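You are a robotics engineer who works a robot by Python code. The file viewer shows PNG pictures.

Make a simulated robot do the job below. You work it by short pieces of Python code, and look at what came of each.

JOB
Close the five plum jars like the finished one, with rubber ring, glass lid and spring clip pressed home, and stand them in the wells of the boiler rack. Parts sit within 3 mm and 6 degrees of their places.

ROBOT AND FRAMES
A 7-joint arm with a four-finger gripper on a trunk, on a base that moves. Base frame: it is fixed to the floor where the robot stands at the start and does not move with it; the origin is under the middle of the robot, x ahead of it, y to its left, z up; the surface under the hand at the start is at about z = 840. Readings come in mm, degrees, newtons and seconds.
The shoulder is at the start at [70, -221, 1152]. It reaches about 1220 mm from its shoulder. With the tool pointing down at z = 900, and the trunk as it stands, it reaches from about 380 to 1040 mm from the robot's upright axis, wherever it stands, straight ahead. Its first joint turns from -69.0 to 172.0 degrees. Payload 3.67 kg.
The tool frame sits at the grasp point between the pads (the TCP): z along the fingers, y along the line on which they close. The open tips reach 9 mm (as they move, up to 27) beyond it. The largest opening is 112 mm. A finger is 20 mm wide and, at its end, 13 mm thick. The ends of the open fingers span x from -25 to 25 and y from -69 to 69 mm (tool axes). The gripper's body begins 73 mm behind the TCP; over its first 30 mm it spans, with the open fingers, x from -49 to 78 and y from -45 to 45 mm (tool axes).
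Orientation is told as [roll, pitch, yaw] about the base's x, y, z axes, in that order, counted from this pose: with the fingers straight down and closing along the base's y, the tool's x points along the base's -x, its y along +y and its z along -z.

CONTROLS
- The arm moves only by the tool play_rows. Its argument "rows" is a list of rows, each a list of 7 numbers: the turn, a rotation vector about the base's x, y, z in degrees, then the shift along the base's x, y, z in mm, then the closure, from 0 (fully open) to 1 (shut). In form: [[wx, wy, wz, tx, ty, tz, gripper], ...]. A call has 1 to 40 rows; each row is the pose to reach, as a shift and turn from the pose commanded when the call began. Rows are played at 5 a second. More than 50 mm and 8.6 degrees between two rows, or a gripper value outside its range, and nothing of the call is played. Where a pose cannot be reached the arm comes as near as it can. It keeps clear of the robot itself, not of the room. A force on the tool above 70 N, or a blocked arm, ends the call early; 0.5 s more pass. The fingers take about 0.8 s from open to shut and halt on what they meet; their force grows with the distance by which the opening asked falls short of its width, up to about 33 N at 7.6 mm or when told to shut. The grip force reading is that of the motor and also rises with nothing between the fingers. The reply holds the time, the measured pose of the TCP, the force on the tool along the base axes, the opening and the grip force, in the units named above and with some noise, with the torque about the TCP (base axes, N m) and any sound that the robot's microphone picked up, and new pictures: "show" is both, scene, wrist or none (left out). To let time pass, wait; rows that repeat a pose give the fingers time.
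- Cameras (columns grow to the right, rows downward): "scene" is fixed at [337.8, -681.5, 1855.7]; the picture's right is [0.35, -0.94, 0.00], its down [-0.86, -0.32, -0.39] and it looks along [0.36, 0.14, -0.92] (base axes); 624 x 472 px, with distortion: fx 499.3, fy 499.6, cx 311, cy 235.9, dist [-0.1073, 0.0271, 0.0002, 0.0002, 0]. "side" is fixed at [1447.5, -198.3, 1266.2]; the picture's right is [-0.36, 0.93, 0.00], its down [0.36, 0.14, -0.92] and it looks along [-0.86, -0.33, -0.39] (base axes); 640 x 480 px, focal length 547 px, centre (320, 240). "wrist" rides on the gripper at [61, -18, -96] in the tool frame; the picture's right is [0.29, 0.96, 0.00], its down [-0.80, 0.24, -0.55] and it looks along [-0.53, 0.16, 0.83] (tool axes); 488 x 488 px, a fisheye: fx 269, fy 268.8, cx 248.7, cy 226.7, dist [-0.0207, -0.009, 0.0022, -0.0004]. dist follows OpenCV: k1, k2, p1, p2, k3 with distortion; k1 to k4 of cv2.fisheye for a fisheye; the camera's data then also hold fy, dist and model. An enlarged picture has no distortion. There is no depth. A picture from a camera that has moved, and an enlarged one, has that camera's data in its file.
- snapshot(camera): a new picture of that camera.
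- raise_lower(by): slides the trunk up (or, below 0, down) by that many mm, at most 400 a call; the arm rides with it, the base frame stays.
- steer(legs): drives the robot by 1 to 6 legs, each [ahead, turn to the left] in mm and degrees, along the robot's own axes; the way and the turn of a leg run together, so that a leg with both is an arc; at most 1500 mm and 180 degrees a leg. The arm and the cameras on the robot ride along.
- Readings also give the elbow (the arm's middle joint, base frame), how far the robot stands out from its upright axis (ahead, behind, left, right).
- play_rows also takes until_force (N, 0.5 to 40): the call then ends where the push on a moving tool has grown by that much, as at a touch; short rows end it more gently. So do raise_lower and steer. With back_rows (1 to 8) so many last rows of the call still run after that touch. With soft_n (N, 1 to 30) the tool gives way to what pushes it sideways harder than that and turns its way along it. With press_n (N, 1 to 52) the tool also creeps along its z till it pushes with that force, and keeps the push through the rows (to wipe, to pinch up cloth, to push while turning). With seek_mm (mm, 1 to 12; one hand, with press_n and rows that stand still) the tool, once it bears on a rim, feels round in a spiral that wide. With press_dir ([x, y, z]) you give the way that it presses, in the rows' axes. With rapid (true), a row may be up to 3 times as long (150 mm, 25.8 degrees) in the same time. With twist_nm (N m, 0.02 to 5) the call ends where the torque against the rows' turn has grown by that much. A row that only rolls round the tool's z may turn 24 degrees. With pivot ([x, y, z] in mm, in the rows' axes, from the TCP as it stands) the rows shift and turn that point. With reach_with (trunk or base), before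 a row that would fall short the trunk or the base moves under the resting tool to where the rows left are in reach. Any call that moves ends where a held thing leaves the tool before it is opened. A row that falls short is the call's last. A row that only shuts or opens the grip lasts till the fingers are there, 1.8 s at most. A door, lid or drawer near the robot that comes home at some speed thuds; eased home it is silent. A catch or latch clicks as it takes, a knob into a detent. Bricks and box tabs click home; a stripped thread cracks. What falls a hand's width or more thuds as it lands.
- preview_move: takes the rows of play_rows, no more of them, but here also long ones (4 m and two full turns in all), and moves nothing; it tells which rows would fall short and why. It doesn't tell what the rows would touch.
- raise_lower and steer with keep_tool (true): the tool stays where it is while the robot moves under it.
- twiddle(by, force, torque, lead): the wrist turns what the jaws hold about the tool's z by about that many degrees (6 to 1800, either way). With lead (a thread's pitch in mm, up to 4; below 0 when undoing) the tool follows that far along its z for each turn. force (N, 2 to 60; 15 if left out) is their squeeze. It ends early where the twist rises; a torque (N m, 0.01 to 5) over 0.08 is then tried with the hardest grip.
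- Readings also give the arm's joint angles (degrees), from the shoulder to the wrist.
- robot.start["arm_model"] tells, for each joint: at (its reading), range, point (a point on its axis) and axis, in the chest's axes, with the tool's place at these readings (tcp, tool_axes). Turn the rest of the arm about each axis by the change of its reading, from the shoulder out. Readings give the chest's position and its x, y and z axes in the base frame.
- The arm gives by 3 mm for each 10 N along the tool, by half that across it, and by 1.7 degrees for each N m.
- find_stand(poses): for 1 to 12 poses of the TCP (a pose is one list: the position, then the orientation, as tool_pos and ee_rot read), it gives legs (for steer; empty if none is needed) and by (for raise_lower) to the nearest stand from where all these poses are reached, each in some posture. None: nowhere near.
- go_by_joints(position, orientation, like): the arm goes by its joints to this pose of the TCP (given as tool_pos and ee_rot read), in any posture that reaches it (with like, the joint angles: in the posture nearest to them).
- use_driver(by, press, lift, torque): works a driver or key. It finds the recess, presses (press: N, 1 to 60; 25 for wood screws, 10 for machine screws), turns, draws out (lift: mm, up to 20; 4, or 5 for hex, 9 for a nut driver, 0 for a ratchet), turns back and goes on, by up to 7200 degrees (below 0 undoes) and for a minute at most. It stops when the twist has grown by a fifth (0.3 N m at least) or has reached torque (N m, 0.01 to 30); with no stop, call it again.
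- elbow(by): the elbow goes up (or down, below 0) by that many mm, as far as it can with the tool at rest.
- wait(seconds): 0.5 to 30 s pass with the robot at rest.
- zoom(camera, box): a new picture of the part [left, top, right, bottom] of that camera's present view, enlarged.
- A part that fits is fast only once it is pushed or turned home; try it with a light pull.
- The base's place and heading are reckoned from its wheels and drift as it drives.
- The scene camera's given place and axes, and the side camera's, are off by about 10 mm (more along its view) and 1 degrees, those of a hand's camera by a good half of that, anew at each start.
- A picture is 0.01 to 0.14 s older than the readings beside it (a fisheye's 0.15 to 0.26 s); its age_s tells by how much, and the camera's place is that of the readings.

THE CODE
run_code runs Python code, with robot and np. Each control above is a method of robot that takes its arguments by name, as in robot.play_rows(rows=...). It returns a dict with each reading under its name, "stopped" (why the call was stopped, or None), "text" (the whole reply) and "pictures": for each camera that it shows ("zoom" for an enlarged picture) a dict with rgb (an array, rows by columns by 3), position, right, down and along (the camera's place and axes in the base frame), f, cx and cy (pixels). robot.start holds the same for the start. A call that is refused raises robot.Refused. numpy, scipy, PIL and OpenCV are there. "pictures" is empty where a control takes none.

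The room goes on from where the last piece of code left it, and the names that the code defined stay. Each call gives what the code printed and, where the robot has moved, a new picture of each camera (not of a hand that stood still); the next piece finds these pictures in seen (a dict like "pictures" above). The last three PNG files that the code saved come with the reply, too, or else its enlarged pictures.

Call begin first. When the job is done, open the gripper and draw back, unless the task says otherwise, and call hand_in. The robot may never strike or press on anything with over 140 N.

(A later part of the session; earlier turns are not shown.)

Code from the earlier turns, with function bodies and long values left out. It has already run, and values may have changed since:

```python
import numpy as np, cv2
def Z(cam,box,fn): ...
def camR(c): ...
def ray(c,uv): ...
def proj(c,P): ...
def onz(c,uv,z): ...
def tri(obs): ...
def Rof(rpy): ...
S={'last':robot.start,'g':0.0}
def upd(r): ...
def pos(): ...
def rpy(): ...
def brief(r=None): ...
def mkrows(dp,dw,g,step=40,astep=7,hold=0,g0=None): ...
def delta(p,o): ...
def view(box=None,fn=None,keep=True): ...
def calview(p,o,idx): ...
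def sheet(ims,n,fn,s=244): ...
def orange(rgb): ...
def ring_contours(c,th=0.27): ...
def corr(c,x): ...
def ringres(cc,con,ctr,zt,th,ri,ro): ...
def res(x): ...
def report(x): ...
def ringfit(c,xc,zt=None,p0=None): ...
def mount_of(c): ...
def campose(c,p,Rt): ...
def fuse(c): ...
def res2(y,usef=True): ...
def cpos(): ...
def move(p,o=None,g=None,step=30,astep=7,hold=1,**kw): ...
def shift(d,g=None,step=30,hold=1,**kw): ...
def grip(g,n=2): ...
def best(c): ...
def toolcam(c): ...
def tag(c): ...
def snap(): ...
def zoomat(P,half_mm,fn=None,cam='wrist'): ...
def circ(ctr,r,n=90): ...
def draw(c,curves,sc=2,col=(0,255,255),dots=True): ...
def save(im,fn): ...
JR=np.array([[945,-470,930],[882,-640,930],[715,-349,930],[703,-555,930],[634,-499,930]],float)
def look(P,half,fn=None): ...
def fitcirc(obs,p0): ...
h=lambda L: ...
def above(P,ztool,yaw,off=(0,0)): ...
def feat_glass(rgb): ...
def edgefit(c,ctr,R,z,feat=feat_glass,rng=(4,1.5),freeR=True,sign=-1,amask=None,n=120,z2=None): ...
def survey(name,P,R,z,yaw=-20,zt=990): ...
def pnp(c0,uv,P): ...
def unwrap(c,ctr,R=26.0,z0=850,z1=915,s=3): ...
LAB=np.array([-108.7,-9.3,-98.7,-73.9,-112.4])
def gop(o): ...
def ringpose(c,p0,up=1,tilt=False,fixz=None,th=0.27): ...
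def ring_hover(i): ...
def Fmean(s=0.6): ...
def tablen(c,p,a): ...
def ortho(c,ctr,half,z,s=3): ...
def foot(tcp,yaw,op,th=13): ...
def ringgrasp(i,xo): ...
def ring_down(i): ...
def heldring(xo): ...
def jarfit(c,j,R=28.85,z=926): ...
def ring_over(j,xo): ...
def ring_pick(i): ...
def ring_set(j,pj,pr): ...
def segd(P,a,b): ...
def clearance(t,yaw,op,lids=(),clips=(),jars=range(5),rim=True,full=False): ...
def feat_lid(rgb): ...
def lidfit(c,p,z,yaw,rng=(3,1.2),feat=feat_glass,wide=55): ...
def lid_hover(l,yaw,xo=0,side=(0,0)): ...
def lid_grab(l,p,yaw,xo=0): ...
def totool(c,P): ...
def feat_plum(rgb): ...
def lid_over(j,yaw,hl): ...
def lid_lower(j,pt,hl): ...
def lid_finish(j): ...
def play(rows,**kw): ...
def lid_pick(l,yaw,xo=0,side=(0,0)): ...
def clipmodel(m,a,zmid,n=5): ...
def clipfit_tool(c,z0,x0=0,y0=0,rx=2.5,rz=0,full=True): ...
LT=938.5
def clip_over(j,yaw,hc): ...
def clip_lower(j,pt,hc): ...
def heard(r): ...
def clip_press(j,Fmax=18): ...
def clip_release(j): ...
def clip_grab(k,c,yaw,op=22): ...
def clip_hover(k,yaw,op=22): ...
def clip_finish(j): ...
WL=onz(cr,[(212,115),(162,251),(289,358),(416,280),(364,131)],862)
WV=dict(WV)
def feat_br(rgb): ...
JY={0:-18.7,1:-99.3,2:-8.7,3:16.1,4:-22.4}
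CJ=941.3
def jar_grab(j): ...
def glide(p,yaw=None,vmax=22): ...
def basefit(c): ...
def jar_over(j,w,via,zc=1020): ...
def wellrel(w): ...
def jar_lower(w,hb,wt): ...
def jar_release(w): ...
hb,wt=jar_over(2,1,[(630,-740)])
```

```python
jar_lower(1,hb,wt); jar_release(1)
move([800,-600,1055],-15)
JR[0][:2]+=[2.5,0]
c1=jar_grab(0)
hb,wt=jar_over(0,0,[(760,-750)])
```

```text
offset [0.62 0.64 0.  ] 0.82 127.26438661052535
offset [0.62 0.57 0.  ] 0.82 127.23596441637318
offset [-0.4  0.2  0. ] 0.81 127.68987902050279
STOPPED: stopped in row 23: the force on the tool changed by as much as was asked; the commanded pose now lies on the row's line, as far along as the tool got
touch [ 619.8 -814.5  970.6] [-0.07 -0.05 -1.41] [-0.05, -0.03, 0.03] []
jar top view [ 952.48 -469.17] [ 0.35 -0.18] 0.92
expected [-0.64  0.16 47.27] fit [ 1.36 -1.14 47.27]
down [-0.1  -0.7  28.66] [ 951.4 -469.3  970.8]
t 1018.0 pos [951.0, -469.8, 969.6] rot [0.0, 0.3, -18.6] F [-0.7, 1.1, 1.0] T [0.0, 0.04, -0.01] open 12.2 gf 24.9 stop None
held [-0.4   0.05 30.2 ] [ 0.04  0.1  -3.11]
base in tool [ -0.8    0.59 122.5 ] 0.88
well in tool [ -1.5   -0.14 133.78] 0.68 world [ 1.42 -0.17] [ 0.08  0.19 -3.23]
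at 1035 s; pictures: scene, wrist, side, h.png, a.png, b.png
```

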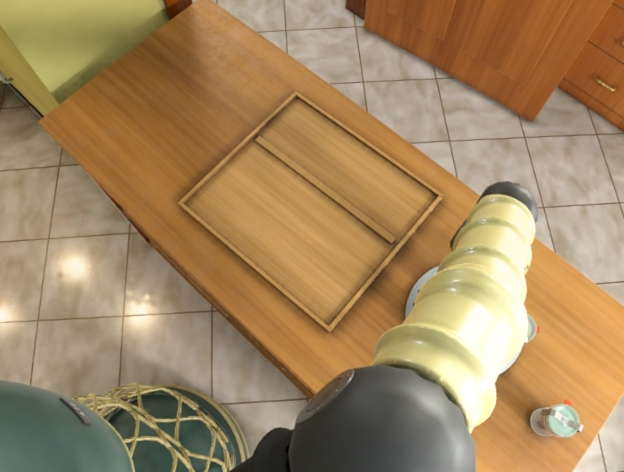

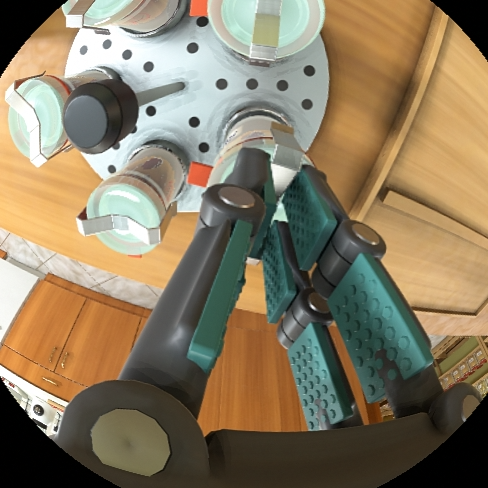

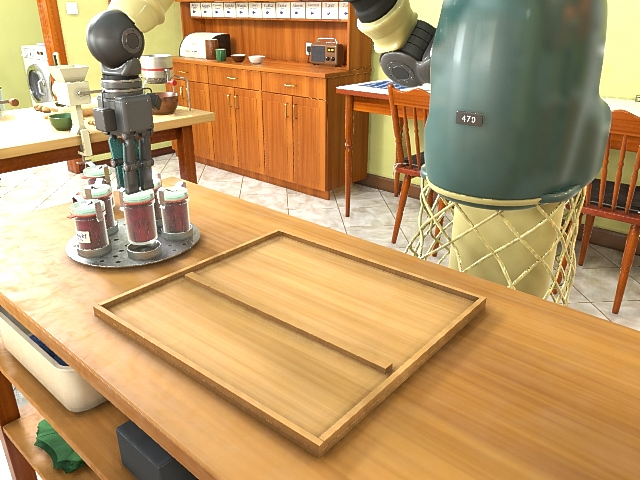

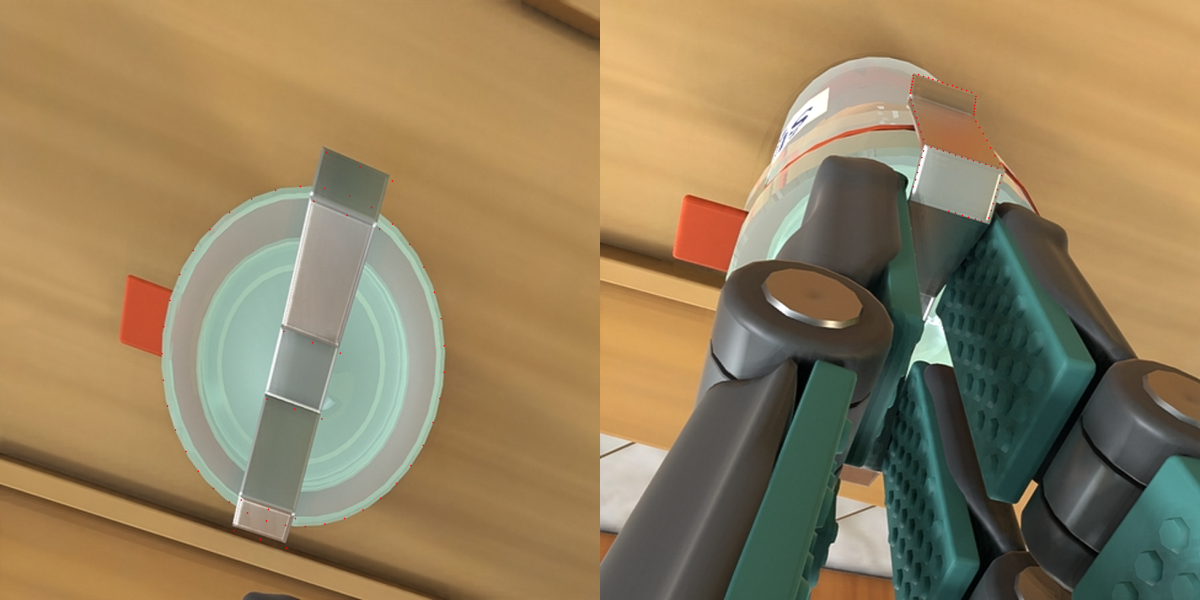

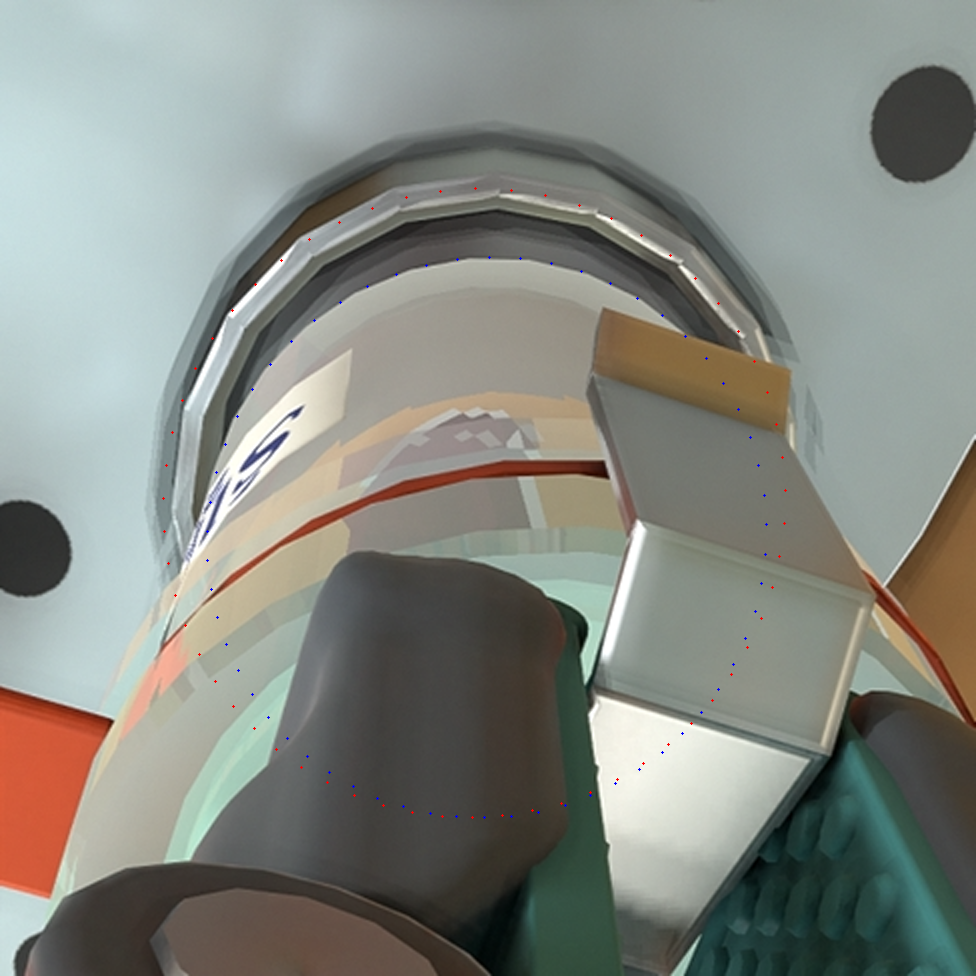

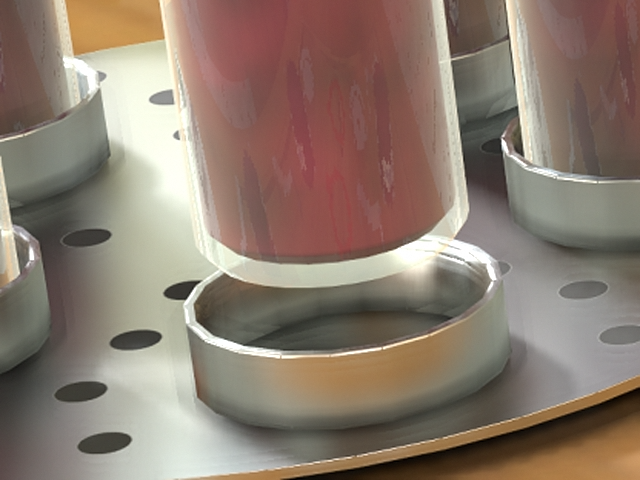

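```python
shift([0,0,-6],step=2)
r=shift([0,0,-26],step=1.0,until_force=4); F=Fmean(); print('touch',pos(),F,S['last']['torque'],heard(r))
jar_release(0)
```

```text
STOPPED: stopped in row 23: the force on the tool changed by as much as was asked; the commanded pose now lies on the row's line, as far along as the tool got
touch [ 716.7 -820.5  970.6] [-0.31  0.23 -1.25] [0.01, 0.04, 0.01] []
at 1047 s; pictures: scene, wrist, side, w0.png
```

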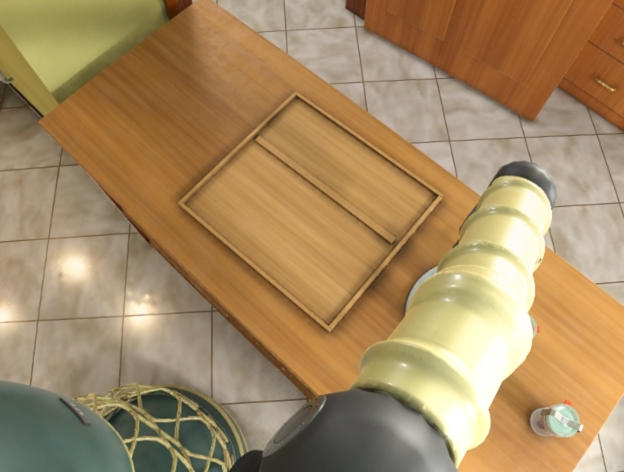

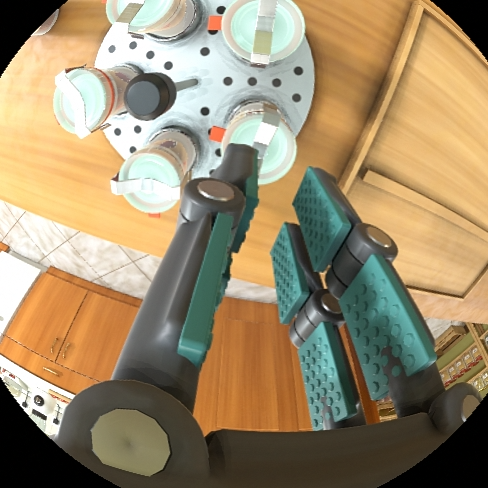

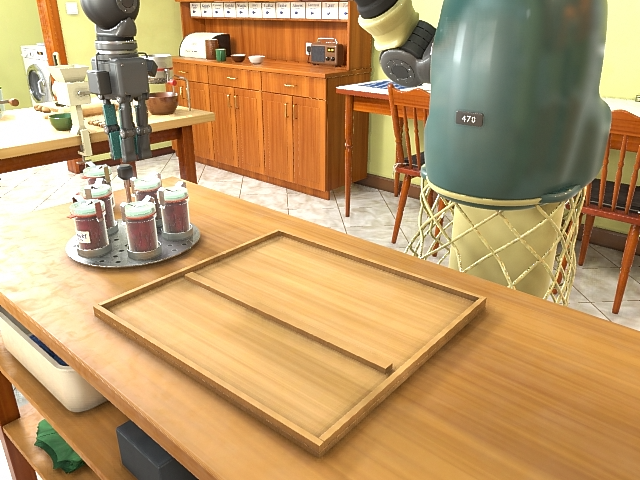

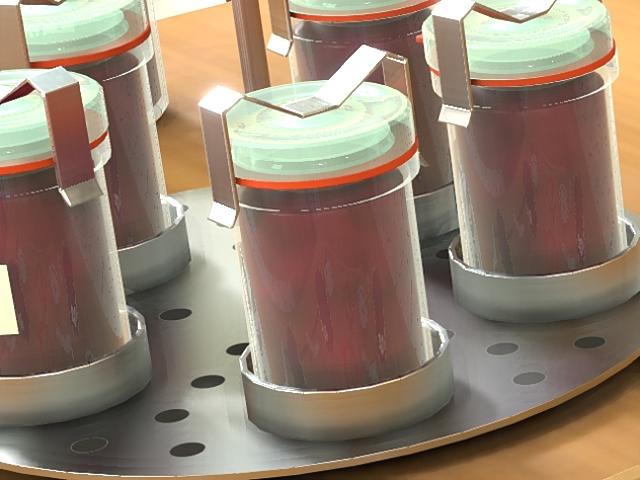

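```python
p=cpos(); move([p[0],p[1],1060],-20,g=0)
WJ={0:0,1:2,2:4,3:3,4:1}; ims=[]
for w in (0,4,3,2,1):
    j=WJ[w]; move(above(WL[w],1050,-20),-20); c=look([*WL[w][:2],LT],48)
    ctr,R,ql,n=edgefit(c,WL[w],28.75,LT,rng=(3,1.2),freeR=True,feat=lambda im:(lambda a:(a[...,1]-a[...,0])/a.sum(2))(cv2.GaussianBlur(im.astype(np.float32),(0,0),0.7)+1))
    m=(orange(c['rgb'])>0.3); yy,xx=np.nonzero(m); X=onz(c,np.c_[xx,yy],928.2)[:,:2]-ctr; r_=np.linalg.norm(X,axis=1); k=(r_>33.5)&(r_<39)
    ta=np.degrees(np.arctan2(*X[k].mean(0)[::-1]))
    print('well',w,'lid-well',ctr-WL[w][:2],'R',round(R,2),round(ql,2),'tab',round(ta,1),'label at start',LAB[j])
    ims.append(draw(c,clipmodel(ctr,JY[j],CJ,4)[2:8]+[circ([*ctr,LT],28.75,40)],col=(255,0,0)))
sheet(ims,3,'a.png',500)
move([640,-700,1120],-20); move([620,-480,1150],-17); upd(robot.wait(seconds=2)); brief()
zoomat([662,-882,900],150,'b.png',cam='scene'); zoomat([662,-882,905],135,'c.png',cam='side')
```

```text
well 0 lid-well [0.64 0.1 ] R 29.02 0.7 tab -109.6 label at start -108.7
well 4 lid-well [-0.25 -0.38] R 29.01 0.85 tab -9.6 label at start -9.3
well 3 lid-well [-1.53 -2.81] R 29.07 0.85 tab -73.1 label at start -73.9
well 2 lid-well [-0.29  0.39] R 28.95 0.72 tab -113.9 label at start -112.4
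well 1 lid-well [ 1.07 -1.61] R 28.93 0.66 tab -98.8 label at start -98.7
t 1063.1 pos [620.3, -479.3, 1150.7] rot [-0.1, 0.0, -17.0] F [0.5, -0.3, -0.9] T [0.0, 0.01, 0.02] open 112.0 gf 0.0 stop None
at 1063 s; pictures: scene, wrist, side, a.png, b.png, c.png
```

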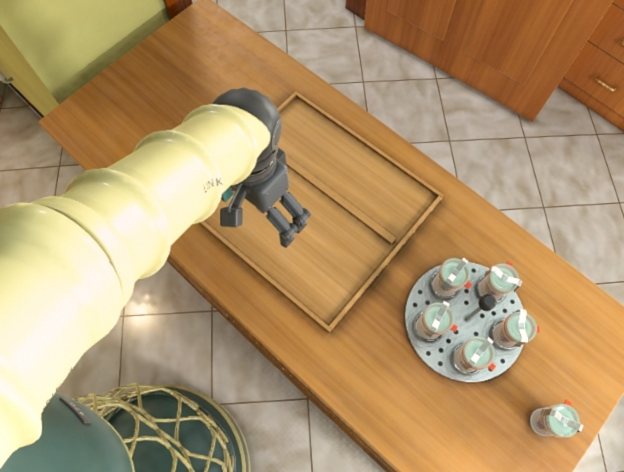

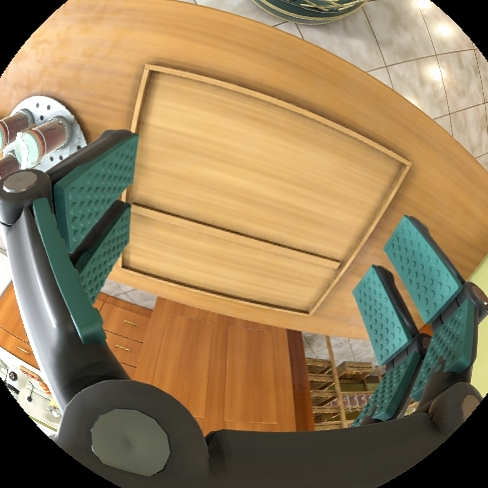

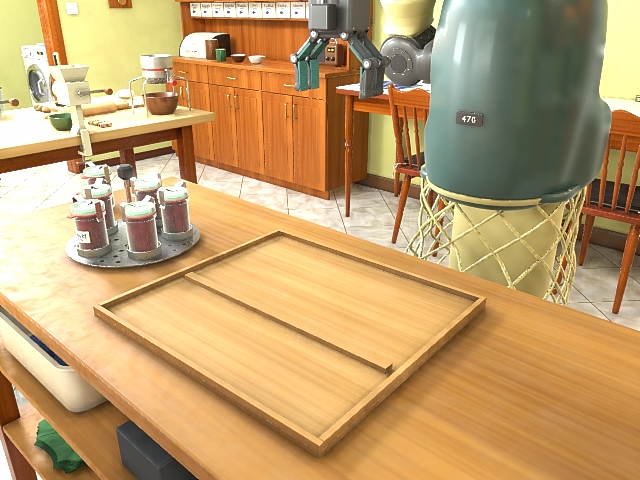

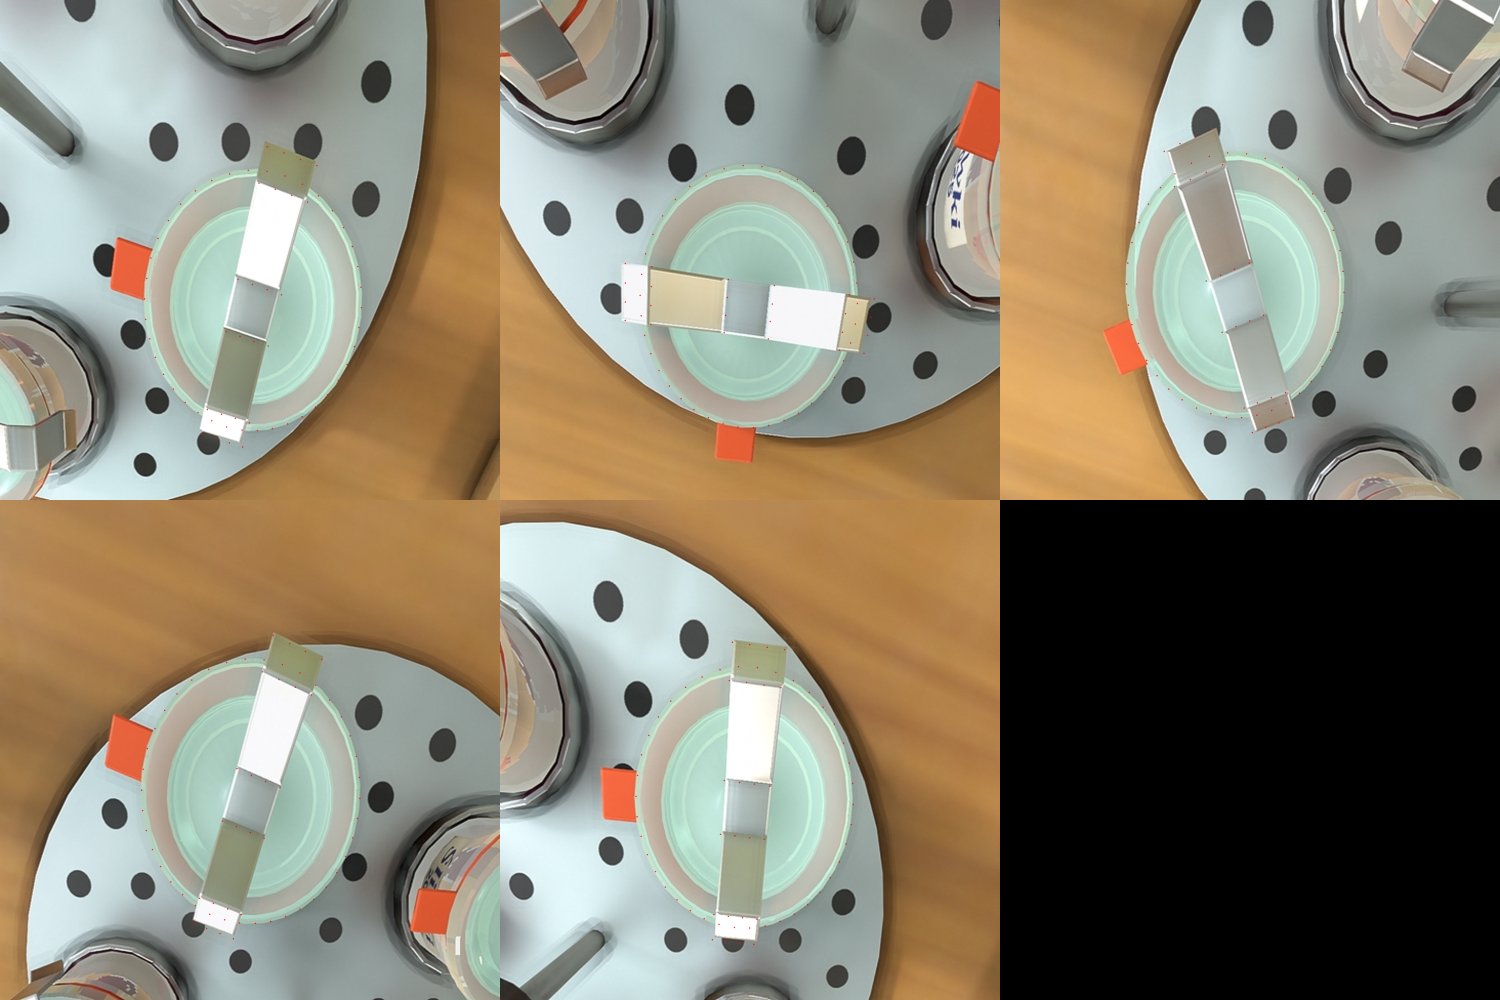

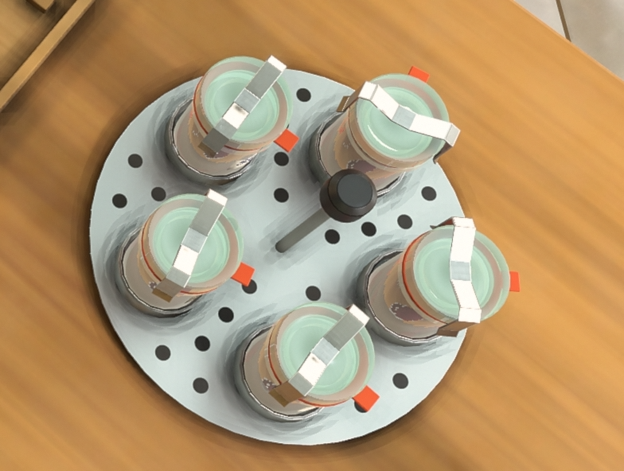

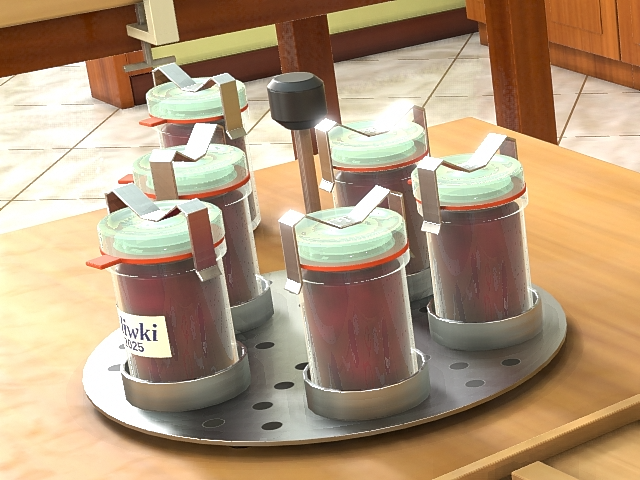

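```python
def holes(c):
    g=c['rgb'].astype(float); m=((g.mean(2)<85)&(abs(g[...,0]-g[...,2])<14)).astype(np.uint8)
    n,lab,st,cen_=cv2.connectedComponentsWithStats(cv2.morphologyEx(m,cv2.MORPH_OPEN,np.ones((5,5),np.uint8))); out=[]
    for i in range(1,n):
        x_,y_,w_,h_,a_=st[i]
        if 250<a_<2500 and 0.74<a_/(w_*h_)<0.84 and 0.6<w_/h_<1.3 and x_>0 and y_>0 and x_+w_<488 and y_+h_<488: out.append(cen_[i])
    return onz(c,out,848)[:,:2]
gfeat=lambda im:(lambda a:(a[...,1]-a[...,0])/a.sum(2))(cv2.GaussianBlur(im.astype(np.float32),(0,0),0.7)+1)
move([640,-750,1100],-20); ims=[]
for w in (1,3):
    move(above(WL[w],1050,-20),-20); upd(robot.wait(seconds=1)); c=look([*WL[w][:2],LT],48)
    ctr,R,ql,n=edgefit(c,WL[w],28.75,LT,rng=(4,1.2),feat=gfeat)
    H0=holes(WV[w]); H1=holes(c); d=[q-H0[np.argmin(np.linalg.norm(H0-q,axis=1))] for q in H1]; d=np.array([v for v in d if np.linalg.norm(v)<5])
    print(w,'holes shift',d.mean(0),len(d),'lid-well corrected',ctr-WL[w][:2]-d.mean(0),'R',round(R,2))
move([520,-1000,1050],-20); move([545,-1010,1020],10); c=look(WL[3]+[0,0,35],65); save(draw(c,[]),'a.png')
move([545,-1010,1100],10); move([640,-700,1120],-20); move([620,-480,1150],-17); upd(robot.wait(seconds=2)); brief()
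cs=zoomat(WL[3]+[0,0,40],70,cam='scene'); o=np.array([-2.3,1.6,0]); save(draw(cs,[circ([*(WL[3]+o)[:2],LT],28.75,50),circ(WL[3]+o,30.1,50)],col=(255,0,0)),'b.png')
```

```text
1 holes shift [-0.38  0.44] 4 lid-well corrected [ 0.29 -1.13] R 29.05
3 holes shift [-1.15 -0.91] 5 lid-well corrected [-0.62 -1.75] R 29.18
t 1084.2 pos [621.0, -479.9, 1147.9] rot [-0.4, -0.2, -17.1] F [0.1, -0.2, -0.4] T [0.01, 0.0, -0.02] open 112.0 gf 0.2 stop None
at 1084 s; pictures: scene, wrist, side, a.png, b.png
```

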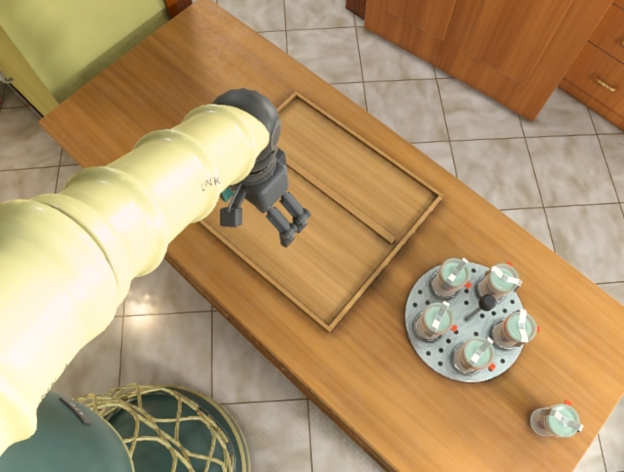

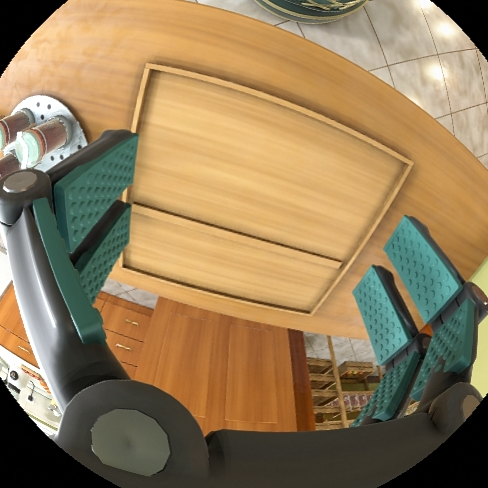

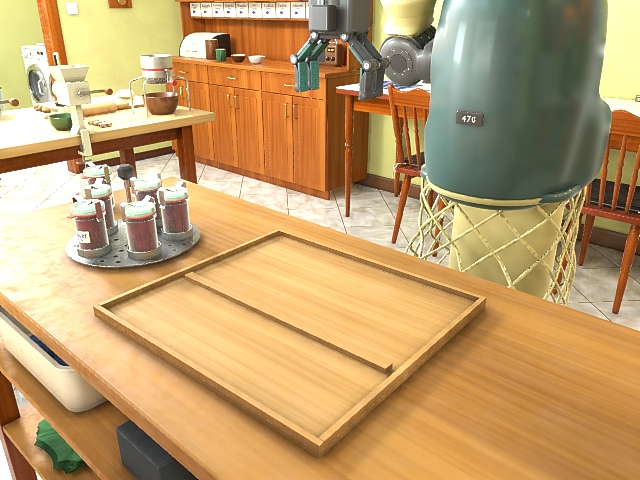

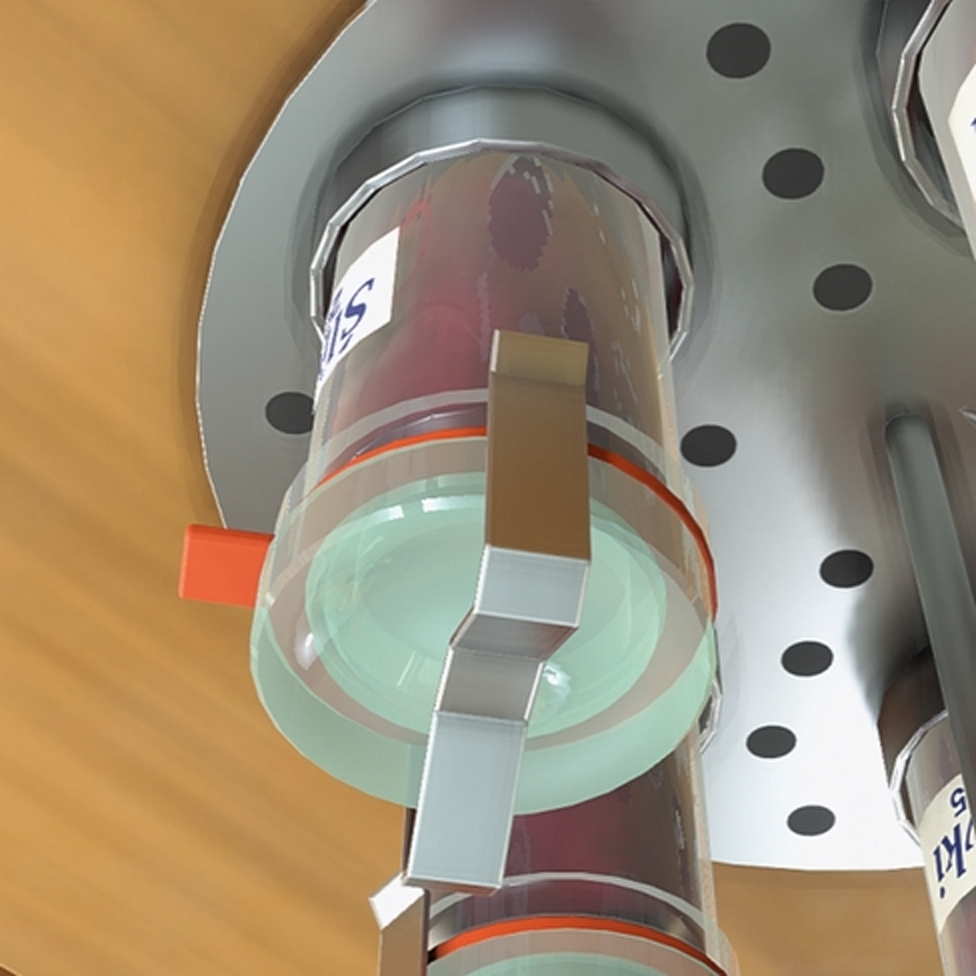

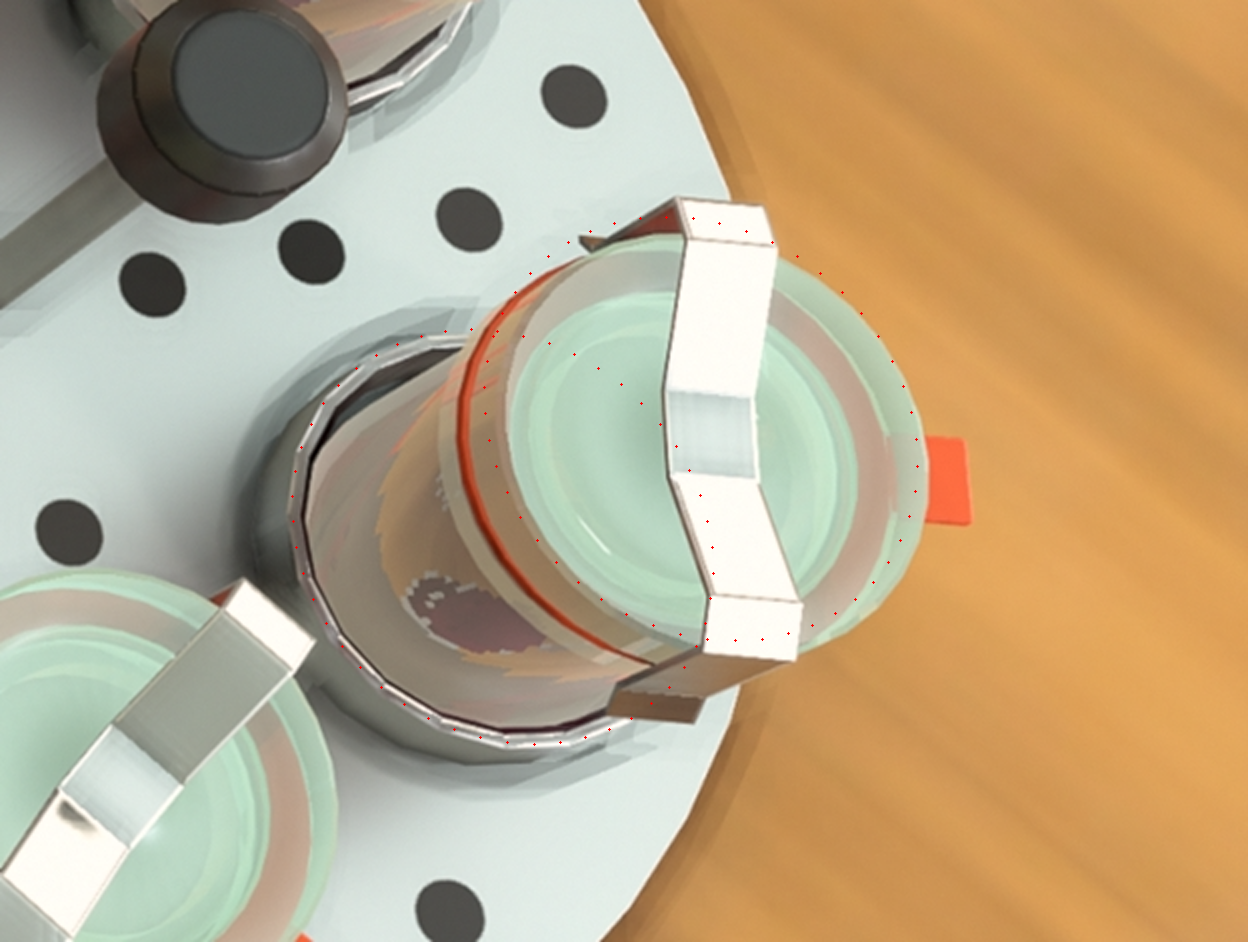

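Request:
hand_in()

```text
Handed in.
```

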